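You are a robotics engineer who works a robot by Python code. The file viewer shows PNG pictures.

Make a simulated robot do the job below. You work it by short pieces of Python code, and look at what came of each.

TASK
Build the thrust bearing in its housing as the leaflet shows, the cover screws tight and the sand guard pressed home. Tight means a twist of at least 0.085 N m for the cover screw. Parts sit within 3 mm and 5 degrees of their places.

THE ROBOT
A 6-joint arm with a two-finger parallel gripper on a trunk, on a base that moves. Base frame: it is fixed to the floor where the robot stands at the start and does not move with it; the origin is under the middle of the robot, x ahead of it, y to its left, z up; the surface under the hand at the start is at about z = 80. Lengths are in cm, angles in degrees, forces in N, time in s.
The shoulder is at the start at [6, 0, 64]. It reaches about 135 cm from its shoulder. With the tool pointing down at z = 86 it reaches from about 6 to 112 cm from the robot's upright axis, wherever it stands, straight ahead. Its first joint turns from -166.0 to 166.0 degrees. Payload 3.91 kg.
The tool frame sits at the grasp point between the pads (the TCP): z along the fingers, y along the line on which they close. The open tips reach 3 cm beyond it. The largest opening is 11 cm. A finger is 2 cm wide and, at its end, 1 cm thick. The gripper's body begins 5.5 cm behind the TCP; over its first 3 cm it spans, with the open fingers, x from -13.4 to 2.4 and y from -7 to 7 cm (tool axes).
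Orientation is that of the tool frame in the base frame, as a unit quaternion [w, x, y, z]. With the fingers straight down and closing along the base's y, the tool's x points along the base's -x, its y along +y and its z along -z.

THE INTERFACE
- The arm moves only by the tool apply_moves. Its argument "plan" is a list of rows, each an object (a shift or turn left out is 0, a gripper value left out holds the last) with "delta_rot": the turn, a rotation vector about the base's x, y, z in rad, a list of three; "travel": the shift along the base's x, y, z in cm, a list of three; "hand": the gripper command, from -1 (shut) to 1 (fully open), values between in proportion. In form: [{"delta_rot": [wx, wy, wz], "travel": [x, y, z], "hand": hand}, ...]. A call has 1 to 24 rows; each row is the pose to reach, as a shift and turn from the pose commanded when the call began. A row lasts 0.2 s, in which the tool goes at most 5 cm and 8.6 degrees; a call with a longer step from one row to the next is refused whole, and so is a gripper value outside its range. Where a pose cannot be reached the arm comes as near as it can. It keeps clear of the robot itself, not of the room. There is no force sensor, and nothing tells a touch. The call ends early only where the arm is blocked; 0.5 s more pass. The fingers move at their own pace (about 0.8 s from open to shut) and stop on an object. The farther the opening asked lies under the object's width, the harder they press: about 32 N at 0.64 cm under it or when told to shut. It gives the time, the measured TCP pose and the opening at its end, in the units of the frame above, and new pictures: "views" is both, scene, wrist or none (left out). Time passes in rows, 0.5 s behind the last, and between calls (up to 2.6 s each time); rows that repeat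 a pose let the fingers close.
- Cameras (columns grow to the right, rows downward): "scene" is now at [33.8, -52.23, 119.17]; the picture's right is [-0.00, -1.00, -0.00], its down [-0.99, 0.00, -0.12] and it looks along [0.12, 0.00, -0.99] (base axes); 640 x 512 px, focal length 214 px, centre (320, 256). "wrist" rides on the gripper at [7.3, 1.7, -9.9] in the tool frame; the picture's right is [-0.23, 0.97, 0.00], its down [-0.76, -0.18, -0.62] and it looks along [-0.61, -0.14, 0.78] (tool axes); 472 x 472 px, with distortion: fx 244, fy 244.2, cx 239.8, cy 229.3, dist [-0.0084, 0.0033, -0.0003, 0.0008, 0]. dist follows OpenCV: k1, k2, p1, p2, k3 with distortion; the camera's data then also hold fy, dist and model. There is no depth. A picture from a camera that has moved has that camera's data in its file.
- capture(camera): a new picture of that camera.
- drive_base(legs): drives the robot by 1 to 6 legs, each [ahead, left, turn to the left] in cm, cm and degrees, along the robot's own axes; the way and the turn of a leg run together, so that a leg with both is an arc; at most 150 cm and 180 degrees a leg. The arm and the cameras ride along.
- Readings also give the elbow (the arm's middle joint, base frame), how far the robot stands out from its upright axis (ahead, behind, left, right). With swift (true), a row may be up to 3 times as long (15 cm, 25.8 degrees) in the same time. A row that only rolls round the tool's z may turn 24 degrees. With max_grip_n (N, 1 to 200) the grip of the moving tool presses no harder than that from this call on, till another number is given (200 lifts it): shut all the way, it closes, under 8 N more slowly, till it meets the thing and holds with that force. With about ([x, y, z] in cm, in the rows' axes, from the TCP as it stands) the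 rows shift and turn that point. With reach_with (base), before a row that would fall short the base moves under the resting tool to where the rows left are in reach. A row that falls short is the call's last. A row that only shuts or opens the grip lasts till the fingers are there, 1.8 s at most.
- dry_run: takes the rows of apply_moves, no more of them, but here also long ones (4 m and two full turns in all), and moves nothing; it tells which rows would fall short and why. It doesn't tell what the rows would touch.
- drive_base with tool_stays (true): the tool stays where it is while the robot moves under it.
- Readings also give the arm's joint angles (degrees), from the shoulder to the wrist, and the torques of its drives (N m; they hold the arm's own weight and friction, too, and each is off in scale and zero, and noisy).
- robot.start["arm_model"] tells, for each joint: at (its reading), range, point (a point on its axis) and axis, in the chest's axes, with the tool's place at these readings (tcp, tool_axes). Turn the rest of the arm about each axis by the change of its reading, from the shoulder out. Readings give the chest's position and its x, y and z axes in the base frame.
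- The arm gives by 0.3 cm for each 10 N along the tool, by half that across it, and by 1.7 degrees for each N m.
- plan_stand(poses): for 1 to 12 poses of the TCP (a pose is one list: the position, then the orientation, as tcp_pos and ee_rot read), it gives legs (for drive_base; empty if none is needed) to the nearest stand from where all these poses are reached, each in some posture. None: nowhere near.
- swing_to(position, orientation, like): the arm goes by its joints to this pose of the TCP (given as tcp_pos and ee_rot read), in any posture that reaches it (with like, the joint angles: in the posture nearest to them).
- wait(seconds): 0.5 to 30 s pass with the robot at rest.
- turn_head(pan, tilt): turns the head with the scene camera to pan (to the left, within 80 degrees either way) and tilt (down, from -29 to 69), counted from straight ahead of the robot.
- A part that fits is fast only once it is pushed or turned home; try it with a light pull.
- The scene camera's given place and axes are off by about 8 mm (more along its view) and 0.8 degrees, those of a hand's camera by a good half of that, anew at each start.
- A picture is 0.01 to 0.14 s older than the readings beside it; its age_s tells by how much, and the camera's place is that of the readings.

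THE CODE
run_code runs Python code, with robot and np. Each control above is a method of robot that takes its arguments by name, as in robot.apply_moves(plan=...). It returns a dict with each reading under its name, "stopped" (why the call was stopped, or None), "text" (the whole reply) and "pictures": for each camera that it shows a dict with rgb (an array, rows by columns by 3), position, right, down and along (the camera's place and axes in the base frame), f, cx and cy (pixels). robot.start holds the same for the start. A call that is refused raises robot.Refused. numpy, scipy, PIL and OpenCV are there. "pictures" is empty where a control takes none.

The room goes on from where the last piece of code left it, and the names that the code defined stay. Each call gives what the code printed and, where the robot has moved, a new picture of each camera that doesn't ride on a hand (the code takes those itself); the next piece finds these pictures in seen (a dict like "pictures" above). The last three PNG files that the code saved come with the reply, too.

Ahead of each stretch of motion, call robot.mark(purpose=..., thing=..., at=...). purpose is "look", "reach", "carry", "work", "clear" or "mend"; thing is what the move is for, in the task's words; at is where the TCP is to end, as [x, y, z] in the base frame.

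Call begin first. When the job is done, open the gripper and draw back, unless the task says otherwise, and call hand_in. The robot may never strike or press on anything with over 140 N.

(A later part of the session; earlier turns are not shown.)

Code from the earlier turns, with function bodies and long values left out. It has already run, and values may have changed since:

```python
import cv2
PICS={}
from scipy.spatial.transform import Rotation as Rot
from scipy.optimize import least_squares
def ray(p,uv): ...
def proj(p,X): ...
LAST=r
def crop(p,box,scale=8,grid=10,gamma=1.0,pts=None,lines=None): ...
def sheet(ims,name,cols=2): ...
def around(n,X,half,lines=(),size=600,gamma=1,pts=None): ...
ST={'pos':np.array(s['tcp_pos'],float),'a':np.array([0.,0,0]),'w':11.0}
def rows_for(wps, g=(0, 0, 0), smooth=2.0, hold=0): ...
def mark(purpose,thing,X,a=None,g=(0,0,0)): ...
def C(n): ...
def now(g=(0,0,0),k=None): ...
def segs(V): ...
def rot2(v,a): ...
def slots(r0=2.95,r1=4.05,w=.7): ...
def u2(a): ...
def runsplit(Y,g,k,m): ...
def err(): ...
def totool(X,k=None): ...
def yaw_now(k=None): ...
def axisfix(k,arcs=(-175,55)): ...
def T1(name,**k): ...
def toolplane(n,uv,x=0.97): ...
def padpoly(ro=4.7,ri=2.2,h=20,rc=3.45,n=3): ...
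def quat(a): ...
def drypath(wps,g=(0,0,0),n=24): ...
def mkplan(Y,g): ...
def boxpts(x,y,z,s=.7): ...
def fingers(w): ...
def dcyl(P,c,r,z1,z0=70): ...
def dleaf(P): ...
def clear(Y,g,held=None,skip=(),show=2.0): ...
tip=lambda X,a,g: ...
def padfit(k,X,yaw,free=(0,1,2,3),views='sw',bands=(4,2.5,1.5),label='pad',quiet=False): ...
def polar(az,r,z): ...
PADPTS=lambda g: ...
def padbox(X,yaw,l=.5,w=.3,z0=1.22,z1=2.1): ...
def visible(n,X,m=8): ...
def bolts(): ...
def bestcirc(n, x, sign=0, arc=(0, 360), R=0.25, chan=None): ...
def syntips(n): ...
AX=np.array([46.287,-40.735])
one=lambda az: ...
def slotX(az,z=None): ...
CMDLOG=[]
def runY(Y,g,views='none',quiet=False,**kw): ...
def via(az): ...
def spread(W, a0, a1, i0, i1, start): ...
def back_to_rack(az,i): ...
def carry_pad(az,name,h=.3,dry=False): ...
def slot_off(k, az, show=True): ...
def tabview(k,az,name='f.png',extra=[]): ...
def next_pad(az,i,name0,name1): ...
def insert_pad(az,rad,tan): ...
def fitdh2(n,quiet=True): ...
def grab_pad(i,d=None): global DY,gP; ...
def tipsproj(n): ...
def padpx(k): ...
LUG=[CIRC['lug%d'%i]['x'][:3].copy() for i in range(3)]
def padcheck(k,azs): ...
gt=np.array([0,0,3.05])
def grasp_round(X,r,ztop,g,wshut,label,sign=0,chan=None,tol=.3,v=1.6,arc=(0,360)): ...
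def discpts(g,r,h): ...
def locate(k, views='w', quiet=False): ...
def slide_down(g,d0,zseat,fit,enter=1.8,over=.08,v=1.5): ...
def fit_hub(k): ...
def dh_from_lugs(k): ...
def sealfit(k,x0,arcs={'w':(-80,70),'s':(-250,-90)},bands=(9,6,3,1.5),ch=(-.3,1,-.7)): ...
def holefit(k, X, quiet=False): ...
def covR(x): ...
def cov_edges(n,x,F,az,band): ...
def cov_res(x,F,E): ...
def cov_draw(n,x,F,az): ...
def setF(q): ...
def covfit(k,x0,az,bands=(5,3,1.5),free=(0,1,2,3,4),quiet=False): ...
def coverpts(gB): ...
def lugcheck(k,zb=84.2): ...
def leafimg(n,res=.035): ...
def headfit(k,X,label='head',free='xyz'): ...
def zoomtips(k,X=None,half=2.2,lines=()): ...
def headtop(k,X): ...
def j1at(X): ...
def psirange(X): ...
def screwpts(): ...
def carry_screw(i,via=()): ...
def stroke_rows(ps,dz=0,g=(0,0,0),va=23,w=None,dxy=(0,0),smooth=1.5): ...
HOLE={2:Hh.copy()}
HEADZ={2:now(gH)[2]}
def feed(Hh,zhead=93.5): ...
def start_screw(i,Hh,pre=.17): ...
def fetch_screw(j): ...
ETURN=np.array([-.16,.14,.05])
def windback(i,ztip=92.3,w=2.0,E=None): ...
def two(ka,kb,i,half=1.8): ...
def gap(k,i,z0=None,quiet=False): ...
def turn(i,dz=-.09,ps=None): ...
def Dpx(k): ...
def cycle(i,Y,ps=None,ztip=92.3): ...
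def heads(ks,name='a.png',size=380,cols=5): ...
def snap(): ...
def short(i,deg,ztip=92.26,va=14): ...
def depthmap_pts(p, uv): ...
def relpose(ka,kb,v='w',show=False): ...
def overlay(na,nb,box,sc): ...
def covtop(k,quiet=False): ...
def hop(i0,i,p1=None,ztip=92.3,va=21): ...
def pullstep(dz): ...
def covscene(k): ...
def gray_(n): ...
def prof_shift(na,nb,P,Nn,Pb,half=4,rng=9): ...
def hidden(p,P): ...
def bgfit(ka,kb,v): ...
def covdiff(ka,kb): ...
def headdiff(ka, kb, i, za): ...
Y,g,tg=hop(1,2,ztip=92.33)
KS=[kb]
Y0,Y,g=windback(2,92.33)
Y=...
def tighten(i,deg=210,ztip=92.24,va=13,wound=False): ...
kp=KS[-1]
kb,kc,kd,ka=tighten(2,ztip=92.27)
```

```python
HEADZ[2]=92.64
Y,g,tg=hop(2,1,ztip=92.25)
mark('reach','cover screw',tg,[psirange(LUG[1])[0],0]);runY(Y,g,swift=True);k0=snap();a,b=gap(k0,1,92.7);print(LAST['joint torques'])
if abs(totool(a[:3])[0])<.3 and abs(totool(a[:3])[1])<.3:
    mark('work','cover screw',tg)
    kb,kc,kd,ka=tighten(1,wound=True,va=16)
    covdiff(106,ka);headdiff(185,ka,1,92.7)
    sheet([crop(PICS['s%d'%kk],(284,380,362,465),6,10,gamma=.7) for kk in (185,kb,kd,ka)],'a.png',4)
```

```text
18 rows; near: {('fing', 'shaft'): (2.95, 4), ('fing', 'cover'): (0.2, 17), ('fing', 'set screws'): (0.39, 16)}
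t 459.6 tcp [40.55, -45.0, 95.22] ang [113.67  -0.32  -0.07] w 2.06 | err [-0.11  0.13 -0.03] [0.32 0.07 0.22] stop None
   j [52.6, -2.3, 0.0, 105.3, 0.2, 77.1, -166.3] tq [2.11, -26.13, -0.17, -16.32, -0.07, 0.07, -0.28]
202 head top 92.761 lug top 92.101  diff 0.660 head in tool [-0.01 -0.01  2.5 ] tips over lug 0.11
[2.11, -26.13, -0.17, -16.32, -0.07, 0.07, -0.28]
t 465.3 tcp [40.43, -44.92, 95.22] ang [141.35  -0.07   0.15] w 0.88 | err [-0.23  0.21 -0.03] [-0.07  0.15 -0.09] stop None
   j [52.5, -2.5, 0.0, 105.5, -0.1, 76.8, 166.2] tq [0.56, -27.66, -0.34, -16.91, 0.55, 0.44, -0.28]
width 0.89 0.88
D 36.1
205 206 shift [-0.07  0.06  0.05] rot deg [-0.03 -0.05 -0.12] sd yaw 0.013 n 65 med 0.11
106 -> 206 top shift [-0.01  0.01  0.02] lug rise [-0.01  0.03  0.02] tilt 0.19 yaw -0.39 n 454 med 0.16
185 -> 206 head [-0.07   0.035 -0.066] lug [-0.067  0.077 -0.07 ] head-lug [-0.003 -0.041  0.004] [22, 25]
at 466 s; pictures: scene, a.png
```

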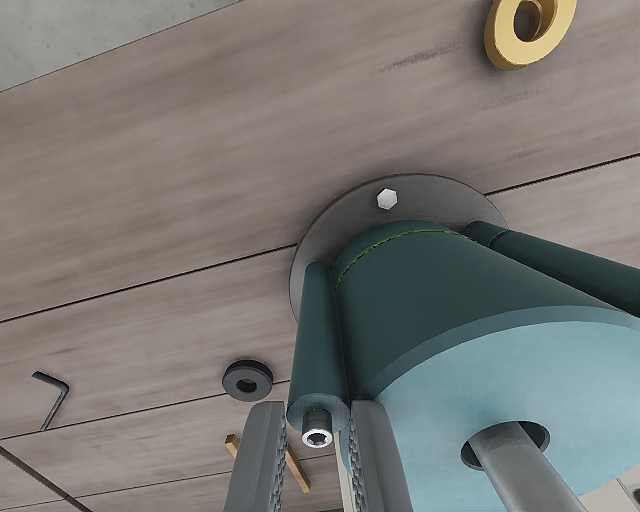

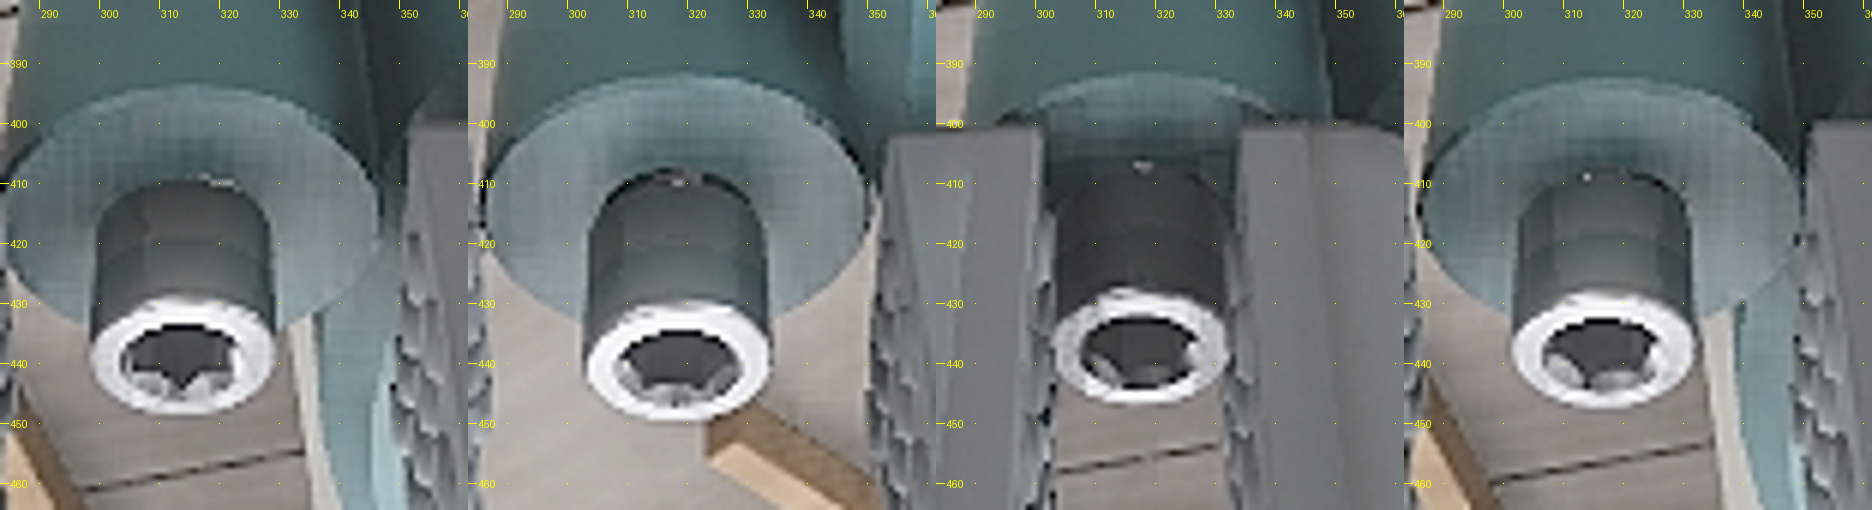

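```python
mark('work','cover screw',np.r_[HOLE[1][:2],92.24+3.05],[psirange(LUG[1])[1],0],np.zeros(3))
kb,kc,kd,ka=tighten(1,deg=330,ztip=92.24,va=16)
headdiff(206,ka,1,92.65);covdiff(106,ka);print(kb,kc,kd,ka)
```

```text
t 475.4 tcp [40.46, -44.96, 95.25] ang [141.21  -0.08  -0.22] w 0.89 | err [-0.2   0.17  0.01] [ 0.22 -0.08 -0.24] stop None
   j [52.6, -2.4, 0.0, 105.3, 0.1, 77.1, 166.1] tq [1.35, -29.4, -0.21, -15.27, 0.53, 1.18, -0.31]
width 0.84 0.89
D 36.1
209 210 shift [ 0.04 -0.06 -0.09] rot deg [0.28 0.28 0.15] sd yaw 0.010 n 68 med 0.13
206 -> 210 head [ 0.053 -0.002  0.013] lug [ 0.049 -0.     0.003] head-lug [ 0.004 -0.002  0.01 ] [19, 17]
106 -> 210 top shift [ 0.01 -0.01  0.01] lug rise [-0.    0.02  0.02] tilt 0.11 yaw -0.32 n 453 med 0.18
207 208 209 210
at 476 s; pictures: scene
```

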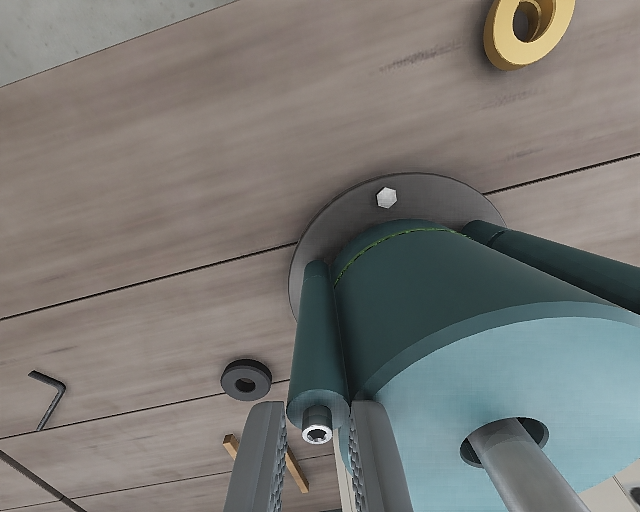

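```python
X=np.r_[HOLE[1][:2],92.5]
sheet([around('s%d'%k,X,1.4,size=480,gamma=.8) for k in (206,207,208,209,210,201)]+[around('w%d'%k,X,1.4,size=480) for k in (206,207,208,209,210)]+[around('w201',np.r_[HOLE[2][:2],92.5],1.4,size=480)],'a.png',cols=3)
sheet([around('s206',X,1.4,size=640,gamma=.7),around('s210',X,1.4,size=640,gamma=.7),around('s201',np.r_[HOLE[2][:2],92.5],1.4,size=640,gamma=.7)],'b.png',cols=3)
for k in (206,207,210,201,180,159): print(k,np.round(Dpx(k),2),now(gt,k).round(2),yaw_now(k))
```

```text
206 [392.76 428.84] [ 40.42 -44.92  92.22] [141.177  -0.011   0.169]
207 [393.26 430.  ] [ 40.44 -44.97  92.18] [111.262   0.087  -0.192]
210 [388.82 424.89] [ 40.57 -45.    92.27] [141.476  -0.182  -0.079]
201 [391.33 424.73] [ 45.54 -33.52  92.24] [153.278  -0.201   0.077]
180 [391.33 424.02] [ 52.99 -43.63  92.24] [122.962  -0.065  -0.202]
159 [394.27 426.97] [ 53.02 -43.61  92.17] [150.935  -0.262  -0.245]
at 476 s; pictures: a.png, b.png
```

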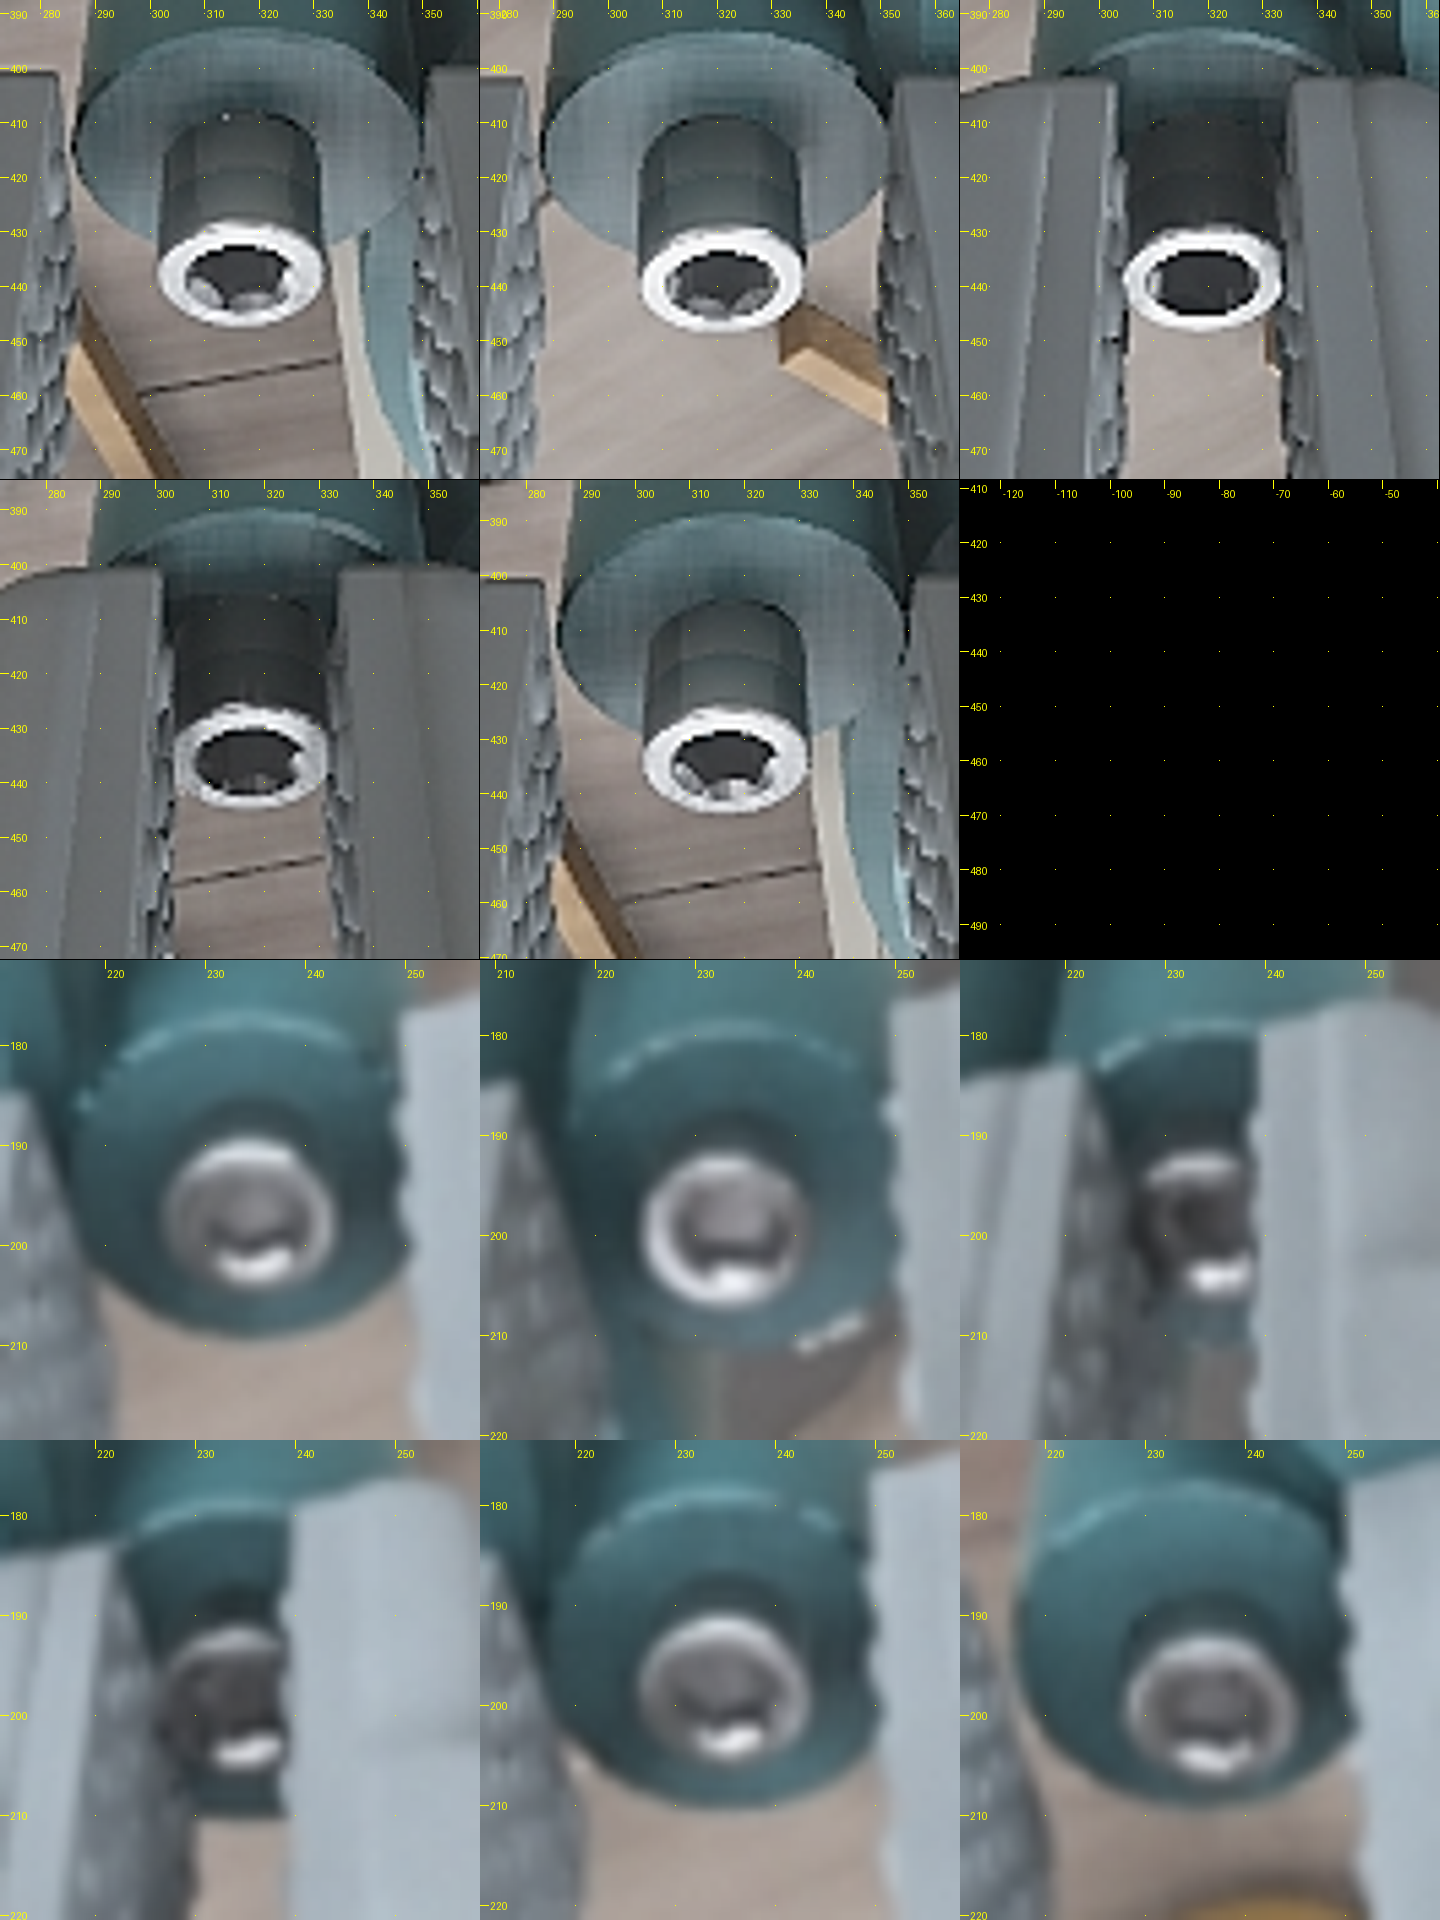

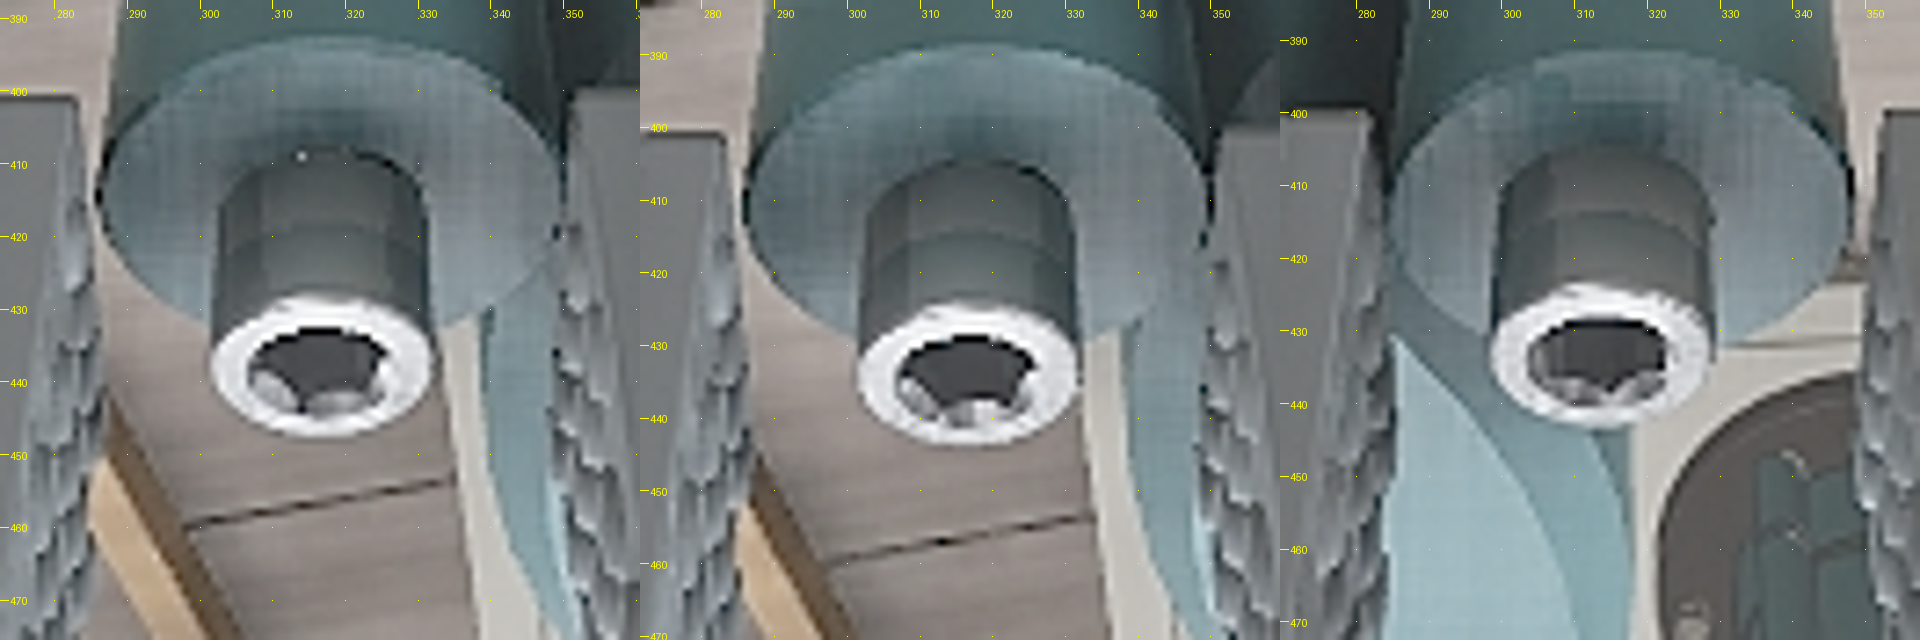

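```python
for k,i in ((206,1),(207,1),(210,1),(201,2),(180,0),(159,0)):
    a,b=gap(k,i,92.63);print('   side offset',(a[:2]-b[:2]).round(3))
```

```text
206 head top 92.633 lug top 92.015  diff 0.618 head in tool [0.14 0.01 2.63] tips over lug 0.20
   side offset [ 0.066 -0.083]
207 head top 92.678 lug top 92.061  diff 0.616 head in tool [ 0.04 -0.07  2.56] tips over lug 0.12
   side offset [ 0.032 -0.068]
210 head top 92.645 lug top 92.025  diff 0.620 head in tool [0.01 0.   2.68] tips over lug 0.25
   side offset [ 0.066 -0.076]
201 head top 92.637 lug top 92.024  diff 0.613 head in tool [-0.05  0.1   2.65] tips over lug 0.21
   side offset [-0.092 -0.051]
180 head top 92.658 lug top 92.114  diff 0.544 head in tool [-0.08  0.06  2.64] tips over lug 0.13
   side offset [0.086 0.007]
159 head top 92.667 lug top 92.004  diff 0.663 head in tool [-0.1   0.06  2.56] tips over lug 0.17
   side offset [ 0.03  -0.048]
at 476 s; pictures: none, as the robot has not moved
```

```python
prev=None
for e in CMDLOG:
    if e[0]=='row': prev=e
    else: print(e[1],'cmd yaw %.1f'%prev[2][0],'j7 %.1f'%e[2][6],'tq7',e[3][6],'tq1',e[3][0],'tq5',e[3][4])
```

```text
7 -0.15 tq1 1.34 tq5 -0.01
67 cmd yaw -190.0 j7 135.9 tq7 -0.22 tq1 2.38 tq5 0.16
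68 cmd yaw -190.0 j7 136.1 tq7 -0.21 tq1 1.8 tq5 0.13
69 cmd yaw -190.0 j7 136.1 tq7 -0.33 tq1 1.7 tq5 0.04
70 cmd yaw -190.0 j7 135.5 tq7 -0.22 tq1 1.35 tq5 0.16
71 cmd yaw -203.7 j7 149.3 tq7 -0.34 tq1 2.25 tq5 0.11
72 cmd yaw -203.7 j7 149.2 tq7 -0.31 tq1 2.21 tq5 0.15
74 cmd yaw -203.7 j7 148.9 tq7 -0.26 tq1 1.91 tq5 0.03
75 cmd yaw -173.5 j7 124.4 tq7 -0.18 tq1 1.62 tq5 0.09
76 cmd yaw -173.5 j7 124.4 tq7 -0.31 tq1 1.45 tq5 0.11
77 cmd yaw -173.5 j7 124.4 tq7 -0.24 tq1 1.76 tq5 -0.02
79 cmd yaw -210.0 j7 155.3 tq7 -0.32 tq1 1.77 tq5 0.01
80 cmd yaw -210.0 j7 156.3 tq7 -0.14 tq1 2.03 tq5 0.07
81 cmd yaw -145.3 j7 78.1 tq7 -0.19 tq1 2.5 tq5 -0.05
82 cmd yaw -144.9 j7 77.8 tq7 -0.26 tq1 2.13 tq5 -0.01
83 cmd yaw -144.9 j7 78.1 tq7 -0.46 tq1 2.41 tq5 0.61
84 cmd yaw -144.9 j7 77.8 tq7 -0.35 tq1 2.46 tq5 0.43
85 cmd yaw -145.8 j7 92.8 tq7 -0.27 tq1 1.46 tq5 0.42
86 cmd yaw -145.8 j7 92.8 tq7 -0.4 tq1 1.76 tq5 0.45
87 cmd yaw -145.8 j7 92.7 tq7 -0.3 tq1 2.94 tq5 -0.14
88 cmd yaw -145.8 j7 92.9 tq7 -0.28 tq1 1.56 tq5 0.03
89 cmd yaw -24.0 j7 7.5 tq7 -0.23 tq1 1.64 tq5 0.13
90 cmd yaw -24.0 j7 8.1 tq7 -0.26 tq1 2.2 tq5 0.04
91 cmd yaw -24.0 j7 8.0 tq7 -0.36 tq1 2.16 tq5 0.03
92 cmd yaw 125.6 j7 -165.7 tq7 -0.22 tq1 2.09 tq5 0.17
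93 cmd yaw 125.6 j7 -166.1 tq7 -0.37 tq1 1.25 tq5 0.03
94 cmd yaw 125.6 j7 -166.0 tq7 -0.29 tq1 2.06 tq5 0.11
95 cmd yaw 125.6 j7 -166.0 tq7 -0.44 tq1 1.32 tq5 0.06
96 cmd yaw 125.6 j7 -166.1 tq7 -0.24 tq1 1.01 tq5 0.46
97 cmd yaw -206.4 j7 165.9 tq7 -0.28 tq1 1.28 tq5 0.45
98 cmd yaw -206.4 j7 166.0 tq7 -0.35 tq1 1.91 tq5 0.07
99 cmd yaw -24.0 j7 11.8 tq7 -0.21 tq1 1.83 tq5 0.01
100 cmd yaw -24.0 j7 11.8 tq7 -0.37 tq1 1.44 tq5 0.09
101 cmd yaw 113.4 j7 -166.1 tq7 -0.24 tq1 2.0 tq5 0.11
102 cmd yaw 113.4 j7 -165.9 tq7 -0.25 tq1 1.96 tq5 0.13
103 cmd yaw 113.4 j7 -166.1 tq7 -0.18 tq1 2.45 tq5 -0.13
104 cmd yaw 113.4 j7 -165.9 tq7 -0.25 tq1 1.49 tq5 -0.19
105 cmd yaw -218.6 j7 166.1 tq7 -0.22 tq1 0.41 tq5 1.09
106 cmd yaw -218.6 j7 166.3 tq7 -0.38 tq1 1.55 tq5 0.28
107 cmd yaw -24.0 j7 15.4 tq7 -0.41 tq1 2.28 tq5 0.17
108 cmd yaw -24.0 j7 15.4 tq7 -0.23 tq1 1.74 tq5 0.01
109 cmd yaw 123.1 j7 -166.0 tq7 -0.21 tq1 2.2 tq5 0.12
110 cmd yaw 123.1 j7 -165.9 tq7 -0.26 tq1 1.66 tq5 0.13
111 cmd yaw 123.1 j7 -165.8 tq7 -0.17 tq1 2.35 tq5 0.21
112 cmd yaw 123.1 j7 -165.8 tq7 -0.28 tq1 1.75 tq5 0.38
113 cmd yaw 123.1 j7 -165.8 tq7 -0.3 tq1 2.0 tq5 0.59
114 cmd yaw -208.9 j7 165.7 tq7 -0.28 tq1 2.96 tq5 -0.28
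115 cmd yaw -208.9 j7 165.7 tq7 -0.23 tq1 1.66 tq5 0.11
116 cmd yaw 123.1 j7 -166.1 tq7 -0.32 tq1 1.69 tq5 -0.04
117 cmd yaw 123.1 j7 -166.1 tq7 -0.2 tq1 1.41 tq5 0.15
118 cmd yaw -208.9 j7 166.1 tq7 -0.27 tq1 0.8 tq5 0.39
119 cmd yaw -208.9 j7 166.1 tq7 -0.29 tq1 2.48 tq5 0.16
120 cmd yaw 123.1 j7 -166.2 tq7 -0.18 tq1 1.4 tq5 0.24
121 cmd yaw 123.1 j7 -166.2 tq7 -0.35 tq1 0.05 tq5 0.57
122 cmd yaw -208.9 j7 166.0 tq7 -0.18 tq1 2.12 tq5 -0.23
123 cmd yaw -208.9 j7 166.1 tq7 -0.28 tq1 2.55 tq5 0.05
124 cmd yaw 123.1 j7 -166.0 tq7 -0.29 tq1 2.03 tq5 0.14
125 cmd yaw 123.1 j7 -166.1 tq7 -0.22 tq1 0.09 tq5 0.6
126 cmd yaw -208.9 j7 166.1 tq7 -0.16 tq1 1.2 tq5 0.18
127 cmd yaw -208.9 j7 166.2 tq7 -0.33 tq1 2.31 tq5 0.13
128 cmd yaw 123.1 j7 -166.1 tq7 -0.16 tq1 2.55 tq5 0.15
129 cmd yaw 123.1 j7 -166.1 tq7 -0.3 tq1 0.04 tq5 0.68
130 cmd yaw -208.9 j7 165.8 tq7 -0.32 tq1 2.8 tq5 -0.23
131 cmd yaw -208.9 j7 165.9 tq7 -0.27 tq1 1.54 tq5 0.04
132 cmd yaw 123.1 j7 -166.2 tq7 -0.28 tq1 1.8 tq5 0.17
133 cmd yaw 123.1 j7 -166.1 tq7 -0.31 tq1 1.98 tq5 0.2
134 cmd yaw -208.9 j7 166.0 tq7 -0.16 tq1 1.31 tq5 0.33
135 cmd yaw -208.9 j7 166.0 tq7 -0.28 tq1 2.71 tq5 0.08
136 cmd yaw -58.9 j7 16.3 tq7 -0.15 tq1 2.33 tq5 0.09
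137 cmd yaw -58.9 j7 16.2 tq7 -0.32 tq1 1.36 tq5 0.25
138 cmd yaw -208.9 j7 165.9 tq7 -0.29 tq1 1.73 tq5 0.45
139 cmd yaw -208.9 j7 166.1 tq7 -0.35 tq1 1.73 tq5 0.07
140 cmd yaw 113.4 j7 -166.3 tq7 -0.26 tq1 1.88 tq5 0.07
141 cmd yaw 113.4 j7 -166.2 tq7 -0.16 tq1 1.26 tq5 0.44
142 cmd yaw -218.6 j7 166.4 tq7 -0.26 tq1 1.35 tq5 0.75
143 cmd yaw -218.6 j7 166.1 tq7 -0.29 tq1 2.19 tq5 0.15
144 cmd yaw 113.4 j7 -166.0 tq7 -0.38 tq1 2.1 tq5 0.07
145 cmd yaw 113.4 j7 -166.0 tq7 -0.28 tq1 2.08 tq5 0.09
146 cmd yaw -218.6 j7 166.4 tq7 -0.31 tq1 0.27 tq5 0.47
147 cmd yaw -218.6 j7 166.4 tq7 -0.29 tq1 2.02 tq5 -0.07
148 cmd yaw 113.4 j7 -165.8 tq7 -0.25 tq1 1.57 tq5 -0.05
149 cmd yaw 113.4 j7 -165.8 tq7 -0.37 tq1 3.87 tq5 -0.04
150 cmd yaw -218.6 j7 166.1 tq7 -0.23 tq1 2.7 tq5 -0.02
151 cmd yaw -218.6 j7 165.6 tq7 -0.28 tq1 2.3 tq5 0.07
152 cmd yaw -208.9 j7 166.1 tq7 -0.35 tq1 1.81 tq5 -0.03
153 cmd yaw -208.9 j7 166.0 tq7 -0.23 tq1 0.83 tq5 0.26
154 cmd yaw -208.9 j7 166.0 tq7 -0.21 tq1 2.28 tq5 0.04
155 cmd yaw -208.9 j7 166.0 tq7 -0.36 tq1 1.54 tq5 0.09
155 cmd yaw -193.9 j7 150.8 tq7 -0.24 tq1 1.33 tq5 0.17
156 cmd yaw -193.9 j7 150.8 tq7 -0.21 tq1 1.24 tq5 0.35
157 cmd yaw -208.9 j7 166.0 tq7 -0.29 tq1 1.04 tq5 0.7
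159 cmd yaw -208.9 j7 166.0 tq7 -0.38 tq1 1.8 tq5 0.16
160 cmd yaw -208.9 j7 165.9 tq7 -0.19 tq1 0.41 tq5 0.32
161 cmd yaw -58.9 j7 16.4 tq7 -0.41 tq1 2.14 tq5 0.11
162 cmd yaw -58.9 j7 15.9 tq7 -0.32 tq1 1.9 tq5 -0.19
163 cmd yaw 125.6 j7 -166.3 tq7 -0.44 tq1 2.64 tq5 0.08
164 cmd yaw 125.6 j7 -166.2 tq7 -0.08 tq1 2.35 tq5 0.06
164 cmd yaw 125.6 j7 -166.3 tq7 -0.15 tq1 1.6 tq5 0.21
165 cmd yaw 125.6 j7 -166.2 tq7 -0.29 tq1 1.32 tq5 0.32
166 cmd yaw 125.6 j7 -166.3 tq7 -0.33 tq1 1.59 tq5 0.32
167 cmd yaw -206.4 j7 166.1 tq7 -0.32 tq1 0.6 tq5 0.45
168 cmd yaw -206.4 j7 166.3 tq7 -0.2 tq1 3.01 tq5 0.14
169 cmd yaw -218.6 j7 165.9 tq7 -0.33 tq1 2.13 tq5 0.16
170 cmd yaw -218.6 j7 165.9 tq7 -0.22 tq1 1.68 tq5 -0.18
171 cmd yaw -38.6 j7 -14.1 tq7 -0.29 tq1 2.81 tq5 -0.02
172 cmd yaw -38.6 j7 -14.2 tq7 -0.22 tq1 2.46 tq5 0.17
173 cmd yaw -59.0 j7 16.0 tq7 -0.27 tq1 2.07 tq5 0.03
174 cmd yaw -59.0 j7 16.1 tq7 -0.22 tq1 0.96 tq5 0.1
175 cmd yaw 123.1 j7 -166.0 tq7 -0.31 tq1 1.22 tq5 0.44
176 cmd yaw 123.1 j7 -166.0 tq7 -0.28 tq1 2.38 tq5 0.01
177 cmd yaw -26.9 j7 -15.8 tq7 -0.39 tq1 2.53 tq5 0.19
178 cmd yaw -26.9 j7 -15.9 tq7 -0.38 tq1 2.27 tq5 -0.06
179 cmd yaw 123.1 j7 -165.4 tq7 -0.27 tq1 2.22 tq5 -0.04
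180 cmd yaw 123.1 j7 -166.1 tq7 -0.27 tq1 1.82 tq5 0.15
181 cmd yaw 113.4 j7 -166.3 tq7 -0.42 tq1 1.87 tq5 -0.02
182 cmd yaw 113.4 j7 -166.3 tq7 -0.26 tq1 4.0 tq5 -0.36
183 cmd yaw -218.6 j7 166.1 tq7 -0.39 tq1 0.7 tq5 0.4
184 cmd yaw -218.6 j7 166.3 tq7 -0.41 tq1 2.66 tq5 0.18
185 cmd yaw -58.6 j7 5.9 tq7 -0.28 tq1 2.58 tq5 0.06
185 cmd yaw -218.6 j7 166.3 tq7 -0.3 tq1 0.8 tq5 0.53
185 cmd yaw -218.6 j7 166.3 tq7 -0.22 tq1 1.9 tq5 0.07
186 cmd yaw 125.6 j7 -166.3 tq7 -0.31 tq1 1.82 tq5 -0.03
187 cmd yaw 125.6 j7 -166.3 tq7 -0.23 tq1 1.97 tq5 0.42
188 cmd yaw -206.4 j7 165.8 tq7 -0.22 tq1 1.14 tq5 0.51
189 cmd yaw -206.4 j7 165.8 tq7 -0.28 tq1 2.76 tq5 0.02
190 cmd yaw 125.6 j7 -166.2 tq7 -0.31 tq1 1.55 tq5 -0.03
191 cmd yaw 125.6 j7 -166.2 tq7 -0.19 tq1 0.56 tq5 0.74
192 cmd yaw -206.4 j7 166.2 tq7 -0.25 tq1 1.31 tq5 0.71
193 cmd yaw -206.4 j7 165.9 tq7 -0.25 tq1 2.01 tq5 0.15
194 cmd yaw 125.6 j7 -166.0 tq7 -0.29 tq1 1.37 tq5 0.09
195 cmd yaw 125.6 j7 -166.4 tq7 -0.31 tq1 0.87 tq5 0.77
196 cmd yaw -206.4 j7 166.3 tq7 -0.18 tq1 0.8 tq5 0.52
197 cmd yaw -206.4 j7 165.8 tq7 -0.33 tq1 1.98 tq5 -0.04
198 cmd yaw 3.6 j7 -44.0 tq7 -0.28 tq1 1.65 tq5 0.26
199 cmd yaw 3.6 j7 -44.0 tq7 -0.29 tq1 2.26 tq5 0.31
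200 cmd yaw -206.4 j7 166.1 tq7 -0.28 tq1 1.01 tq5 0.44
201 cmd yaw -206.4 j7 166.3 tq7 -0.2 tq1 2.62 tq5 0.19
202 cmd yaw 113.4 j7 -166.3 tq7 -0.28 tq1 2.11 tq5 -0.07
204 cmd yaw 113.4 j7 -166.2 tq7 -0.22 tq1 0.76 tq5 0.44
205 cmd yaw -218.6 j7 166.2 tq7 -0.28 tq1 0.56 tq5 0.55
206 cmd yaw -218.6 j7 166.3 tq7 -0.41 tq1 2.28 tq5 0.09
207 cmd yaw 111.4 j7 -164.1 tq7 -0.28 tq1 2.35 tq5 0.02
208 cmd yaw 111.4 j7 -164.1 tq7 -0.2 tq1 3.35 tq5 -0.03
209 cmd yaw -218.6 j7 166.1 tq7 -0.31 tq1 1.35 tq5 0.53
210 cmd yaw -218.6 j7 166.0 tq7 -0.31 tq1 2.71 tq5 -0.07
at 476 s; pictures: none, as the robot has not moved
```

```python
for _ in range(5):
    r=robot.capture(camera='wrist');print({k:r.get(k) for k in('time_s','joint torques','joint angles')})
print(r.keys())
```

```text
{'time_s': None, 'joint torques': None, 'joint angles': None}
{'time_s': None, 'joint torques': None, 'joint angles': None}
{'time_s': None, 'joint torques': None, 'joint angles': None}
{'time_s': None, 'joint torques': None, 'joint angles': None}
{'time_s': None, 'joint torques': None, 'joint angles': None}
dict_keys(['stopped', 'text', 'taken', 'pictures'])
at 476 s; pictures: none, as the robot has not moved
```

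```python
for _ in range(3):
    r=robot.wait(seconds=.5);print({k:r.get(k) for k in('time_s','joint torques','joint angles')})
```

```text
{'time_s': 476.7, 'joint torques': [2.65, -26.95, -0.14, -16.39, 0.17, 0.07, -0.42], 'joint angles': [52.6, -2.4, 0.0, 105.2, 0.1, 77.2, 166.0]}
{'time_s': 477.2, 'joint torques': [2.19, -27.02, -0.34, -16.46, 0.08, 0.13, -0.33], 'joint angles': [52.6, -2.4, 0.0, 105.2, 0.1, 77.2, 166.0]}
{'time_s': 477.7, 'joint torques': [2.0, -26.67, 0.37, -16.64, 0.06, 0.1, -0.3], 'joint angles': [52.6, -2.4, 0.0, 105.2, 0.1, 77.2, 166.0]}
at 478 s; pictures: scene
```

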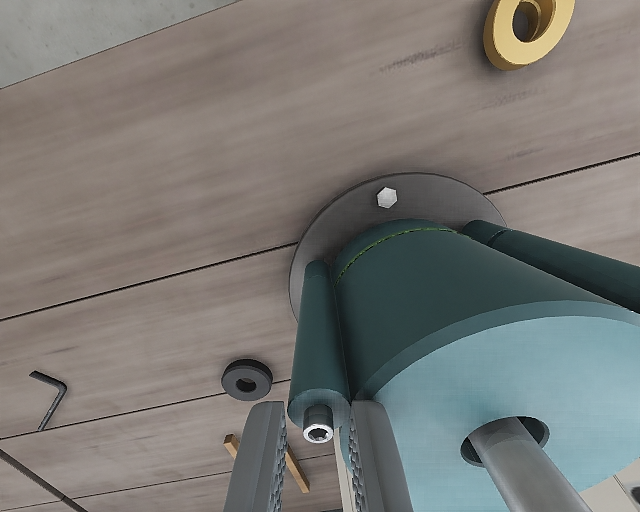

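```python
def relpose2(ka,kb,v='w'):
    pa,pb=C(v+str(ka)),C(v+str(kb));A=cv2.cvtColor(pa['rgb'],cv2.COLOR_RGB2GRAY);B=cv2.cvtColor(pb['rgb'],cv2.COLOR_RGB2GRAY)
    h,w=A.shape;U,V=np.meshgrid(np.arange(w),np.arange(h));m=np.ones((h,w),np.uint8)
    if v=='w': m[V>300-U*.1-8]=0;m[(V>165)&(U>165)&(U<300)]=0
    else: m[(V>385)&(U>210)&(U<430)]=0
    pts=cv2.goodFeaturesToTrack(A,400,.003,5,mask=m,blockSize=7).reshape(-1,2);P=depthmap_pts(pa,pts)
    d=ray(pa,pts);o=np.array(pa['position']);bad=np.zeros(len(pts),bool)
    for z in np.linspace(80,91.8,12): q=o+d*((z-o[2])/d[:,2])[:,None];bad|=np.hypot(*(q[:,:2]-AX).T)<(11.5 if z<80.5 else 8.6)
    pts,P=pts[~bad],P[~bad]
    nA=(A/ max(A.mean(),1)*110).clip(0,255).astype(np.uint8);nB=(B/max(B.mean(),1)*110).clip(0,255).astype(np.uint8)
    q,st,e=cv2.calcOpticalFlowPyrLK(nA,nB,pts.astype(np.float32),None,winSize=(21,21),maxLevel=2);ok=st.ravel()==1;P,q=P[ok],q[ok]
    T=now(k=ka)
    def res(y): return (proj(pa,(P-T-y[:3])@Rot.from_rotvec(y[3:]).as_matrix()+T)-q).ravel()
    so=least_squares(res,np.zeros(6),loss='cauchy',f_scale=.3);y=so.x
    rad=np.r_[T[:2]-[6,0],0];L=np.linalg.norm(rad);rad/=L;tan=np.cross([0,0,1],rad)
    return dict(t=y[:3]@tan,r=y[:3]@rad,z=y[2],wr=np.degrees(y[3:]@rad),wt=np.degrees(y[3:]@tan),wz=np.degrees(y[5]),L=L,n=len(P))
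pairs=[]
for k in range(95,210):
    try:
        a,b=yaw_now(k)[0],yaw_now(k+1)[0];X,Y_=now(k=k),now(k=k+1)
        if abs((a-b+180)%360-180)<1 and np.linalg.norm(X-Y_)<.5:
            d=relpose2(k,k+1);print(k,k+1,'yaw %.0f'%a,'w %s'%[PICS['s%d'%j].get('width') for j in(k,k+1)],' '.join('%s %.3f'%(q,d[q]) for q in('t','r','z','wr','wt','wz')),d['n'])
    except Exception as e: print(k,'err',repr(e)[:60])
print(PICS['s209'].keys())
```

```text
95 96 yaw 126 w [0.83, 0.83] t -0.016 r 0.101 z -0.422 wr -0.198 wt 0.339 wz -0.005 155
97 98 yaw 154 w [0.83, 2.45] t 0.124 r -0.005 z -0.254 wr -0.108 wt 0.010 wz -0.028 101
99 100 yaw -24 w [2.45, 0.88] t 0.003 r 0.248 z 0.225 wr 0.017 wt 0.411 wz 0.000 134
101 102 yaw 113 w [0.88, 0.88] t 0.148 r -0.031 z -0.208 wr -0.082 wt 0.118 wz 0.045 177
103 104 yaw 113 w [0.88, 0.88] t 0.137 r 0.142 z -0.220 wr -0.198 wt 0.287 wz 0.059 86
105 106 yaw 141 w [0.88, 2.34] t 0.049 r -0.008 z 0.054 wr -0.002 wt -0.016 wz -0.023 59
107 108 yaw -24 w [2.39, 0.82] t 0.002 r 0.020 z 0.012 wr 0.018 wt 0.084 wz 0.012 149
112 113 yaw 123 w [0.82, 0.82] t -0.089 r -0.041 z -0.355 wr -0.039 wt -0.089 wz -0.029 141
114 115 yaw 151 w [0.82, 1.89] t -0.082 r -0.001 z -0.085 wr 0.060 wt 0.174 wz -0.110 251
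116 117 yaw 123 w [1.98, 0.9] t -0.054 r -0.031 z -0.000 wr -0.009 wt 0.070 wz -0.016 146
118 119 yaw 151 w [0.9, 1.98] t 0.011 r 0.029 z 0.001 wr -0.004 wt 0.076 wz -0.071 252
120 121 yaw 123 w [1.98, 0.86] t -0.067 r 0.001 z -0.005 wr -0.076 wt 0.167 wz 0.071 152
122 123 yaw 151 w [0.85, 2.08] t -0.041 r 0.037 z 0.012 wr 0.008 wt 0.070 wz -0.043 252
124 125 yaw 123 w [2.08, 0.91] t -0.045 r 0.007 z 0.000 wr -0.005 wt 0.168 wz 0.112 161
126 127 yaw 151 w [0.9, 1.99] t 0.013 r 0.035 z -0.003 wr -0.043 wt 0.118 wz -0.082 236
128 129 yaw 123 w [1.99, 0.84] t -0.079 r -0.019 z -0.015 wr -0.006 wt 0.045 wz 0.051 156
130 131 yaw 151 w [0.83, 2.04] t -0.034 r 0.050 z -0.001 wr -0.029 wt 0.139 wz -0.076 230
132 133 yaw 123 w [2.04, 0.89] t -0.009 r 0.002 z 0.012 wr -0.017 wt 0.041 wz 0.000 159
134 135 yaw 151 w [0.86, 1.95] t 0.002 r 0.017 z 0.009 wr 0.003 wt 0.032 wz 0.022 240
136 137 yaw -59 w [1.95, 0.88] t -0.052 r -0.015 z 0.015 wr -0.006 wt 0.107 wz 0.035 147
138 139 yaw 151 w [0.82, 2.03] t 0.074 r -0.095 z -0.002 wr -0.015 wt 0.069 wz -0.197 239
140 141 yaw 114 w [2.03, 0.91] t 0.004 r -0.048 z 0.003 wr -0.040 wt 0.126 wz 0.022 78
142 143 yaw 141 w [0.91, 2.0] t 0.100 r -0.105 z 0.309 wr 0.137 wt -1.158 wz 0.432 65
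144 145 yaw 113 w [2.0, 0.85] t 0.009 r -0.026 z -0.005 wr -0.015 wt -0.003 wz 0.069 85
146 147 yaw 141 w [0.85, 2.06] t 0.021 r 0.037 z 0.021 wr -0.029 wt 0.104 wz -0.046 65
148 149 yaw 113 w [2.06, 0.91] t 0.033 r 0.025 z 0.012 wr -0.056 wt 0.149 wz 0.087 85
150 151 yaw 141 w [0.83, 2.05] t -0.100 r -0.029 z -0.245 wr 0.298 wt 0.027 wz 0.313 65
152 153 yaw 151 w [2.05, 0.83] t 0.012 r -0.021 z -0.029 wr 0.116 wt -0.382 wz 0.036 239
155 156 yaw 166 w [1.97, 0.83] t -0.037 r 0.010 z 0.001 wr 0.012 wt 0.053 wz -0.045 155
157 158 yaw 151 w [0.83, 0.83] t -0.020 r -0.010 z -0.006 wr 0.068 wt 0.028 wz -0.176 238
158 159 yaw 151 w [0.83, 2.06] t 0.074 r 0.024 z -0.019 wr 0.356 wt 0.274 wz -0.023 226
159 160 yaw 151 w [2.06, 0.83] t -0.065 r 0.009 z 0.021 wr 0.043 wt -0.245 wz 0.024 246
161 162 yaw -59 w [0.88, 1.93] t 0.047 r 0.005 z -0.011 wr 0.191 wt -0.352 wz 0.413 146
163 164 yaw 126 w [1.96, 0.92] t 0.009 r 0.036 z -0.112 wr -0.113 wt 0.186 wz -0.024 148
164 165 yaw 126 w [0.92, 0.92] t 0.030 r 0.008 z 0.020 wr -0.072 wt 0.114 wz 0.006 128
165 166 yaw 126 w [0.92, 0.93] t -0.026 r -0.053 z 0.159 wr 0.040 wt -0.145 wz -0.036 135
167 168 yaw 153 w [0.92, 2.0] t 0.110 r 0.051 z 0.000 wr -0.055 wt 0.205 wz -0.114 115
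169 170 yaw 141 w [2.0, 0.83] t 0.030 r -0.060 z 0.062 wr 0.045 wt -0.202 wz 0.008 67
171 172 yaw -38 w [0.83, 2.05] t -0.055 r 0.027 z -0.038 wr 0.045 wt 0.012 wz 0.181 76
173 174 yaw -59 w [2.05, 0.9] t -0.017 r -0.026 z -0.021 wr 0.023 wt -0.026 wz -0.010 158
175 176 yaw 123 w [0.87, 1.98] t 0.026 r 0.029 z -0.005 wr -0.174 wt -0.189 wz 0.088 152
177 178 yaw -27 w [1.48, 0.85] t 0.037 r -0.009 z -0.016 wr -0.029 wt 0.070 wz 0.055 139
179 180 yaw 122 w [0.88, 1.99] t -0.047 r 0.348 z 0.034 wr 0.323 wt -0.854 wz 0.546 151
181 182 yaw 113 w [1.99, 0.89] t 0.017 r 0.017 z 0.004 wr 0.050 wt 0.050 wz -0.020 77
183 184 yaw 141 w [0.89, 2.01] t 0.122 r 0.024 z 0.129 wr -0.075 wt -0.083 wz -0.153 60
184 185 yaw 141 w [2.01, 2.03] t -0.027 r -0.176 z 0.181 wr 0.339 wt -0.514 wz -0.092 69
186 187 yaw 126 w [2.03, 0.85] t -0.076 r -0.051 z -0.027 wr -0.073 wt 0.079 wz -0.018 129
188 189 yaw 154 w [0.85, 2.04] t 0.069 r -0.046 z 0.131 wr -0.010 wt 0.173 wz 0.032 114
190 191 yaw 126 w [2.04, 0.86] t -0.041 r -0.030 z -0.005 wr -0.115 wt 0.108 wz -0.013 143
192 193 yaw 153 w [0.86, 1.99] t 0.098 r 0.091 z 0.052 wr 0.224 wt -0.365 wz 0.240 118
194 195 yaw 126 w [1.99, 0.84] t -0.056 r -0.081 z -0.068 wr 0.164 wt -0.055 wz -0.036 146
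196 197 yaw 153 w [0.83, 2.03] t 0.051 r -0.098 z 0.113 wr 0.561 wt -0.160 wz 0.090 115
198 199 yaw 4 w [2.03, 0.87] t -0.041 r 0.018 z -0.000 wr 0.019 wt 0.012 wz 0.008 162
200 201 yaw 153 w [0.88, 2.06] t 0.093 r 0.024 z 0.053 wr -0.061 wt 0.103 wz -0.126 112
202 203 yaw 114 w [2.06, 2.06] t 0.001 r -0.000 z 0.001 wr -0.003 wt -0.001 wz -0.001 78
203 204 yaw 114 w [2.06, 0.89] t -0.005 r 0.006 z -0.010 wr -0.040 wt 0.120 wz 0.040 81
205 206 yaw 141 w [0.88, 1.95] t -0.019 r -0.084 z 0.055 wr 0.025 wt -0.055 wz -0.123 65
207 208 yaw 111 w [1.95, 0.84] t 0.002 r 0.042 z 0.034 wr 0.001 wt 0.113 wz 0.017 69
209 210 yaw 141 w [0.89, 1.98] t -0.006 r 0.075 z -0.087 wr -0.056 wt 0.391 wz 0.152 68
dict_keys(['position', 'right', 'down', 'along', 'f', 'cx', 'cy', 'age_s', 'rgb', 'cam', 'tcp', 'q', 'head', 'width', 'raw', 'R_', 'Rt_'])
at 478 s; pictures: none, as the robot has not moved
```

```python
Y,g,tg=hop(1,0,ztip=92.26);print(len(Y));print(np.round(Y,1))
```

```text
19 rows; near: {('fing', 'cover'): (0.21, 18), ('fing', 'set screws'): (0.4, 17)}
19
[[  40.7  -45.1   95.6 -211.8    0.     0.     2. ]
 [  40.7  -45.1   96.4 -193.4    0.     0.     2. ]
 [  41.2  -45.4   96.8 -173.2    0.     0.     2. ]
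 [  42.1  -45.8   96.9 -153.     0.     0.     2. ]
 [  43.   -46.3   97.  -132.9    0.     0.     2. ]
 [  43.9  -46.7   97.1 -112.7    0.     0.     2. ]
 [  44.8  -47.    97.2  -92.5    0.     0.     2. ]
 [  45.9  -47.    97.2  -72.4    0.     0.     2. ]
 [  46.9  -46.9   97.2  -52.2    0.     0.     2. ]
 [  47.9  -46.8   97.2  -32.1    0.     0.     2. ]
 [  49.   -46.6   97.2  -11.9    0.     0.     2. ]
 [  49.9  -46.2   97.2    8.3    0.     0.     2. ]
 [  50.8  -45.5   97.1   28.4    0.     0.     2. ]
 [  51.6  -44.9   97.1   48.6    0.     0.     2. ]
 [  52.5  -44.2   97.    68.7    0.     0.     2. ]
 [  53.   -43.8   96.7   87.2    0.     0.     2. ]
 [  53.1  -43.8   96.1  103.3    0.     0.     2. ]
 [  53.1  -43.8   95.5  117.7    0.     0.     2. ]
 [  53.1  -43.8   95.3  123.1    0.     0.     2. ]]
at 478 s; pictures: none, as the robot has not moved
```

```python
mark('reach','cover screw',tg,[psirange(LUG[0])[0],0])
r=runY(Y,g,swift=True);k=snap();print(k);gap(k,0,92.63);print('D',np.diff(Dpx(k)));covdiff(132,k);headdiff(180,k,0,92.63);zoomtips(k)
```

```text
t 482.0 tcp [52.93, -43.46, 95.24] ang [123.13   0.09  -0.31] w 1.98 | err [-0.12  0.33 -0.02] [ 0.09 -0.31  0.04] stop None
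   j [43.1, 4.4, 0.0, 97.8, 0.2, 77.4, -166.1] tq [2.14, -34.72, 0.21, -16.34, 0.09, 0.08, -0.29]
211
211 head top 92.676 lug top 92.069  diff 0.607 head in tool [-0.02  0.01  2.58] tips over lug 0.14
D [33.306]
132 -> 211 top shift [ 0.   -0.    0.03] lug rise [0.01 0.03 0.05] tilt 0.17 yaw -0.29 n 334 med 0.10
180 -> 211 head [0.002 0.053 0.017] lug [-0.002  0.061  0.017] head-lug [ 0.004 -0.008  0.   ] [23, 24]
at 482 s; pictures: scene, a.png
```

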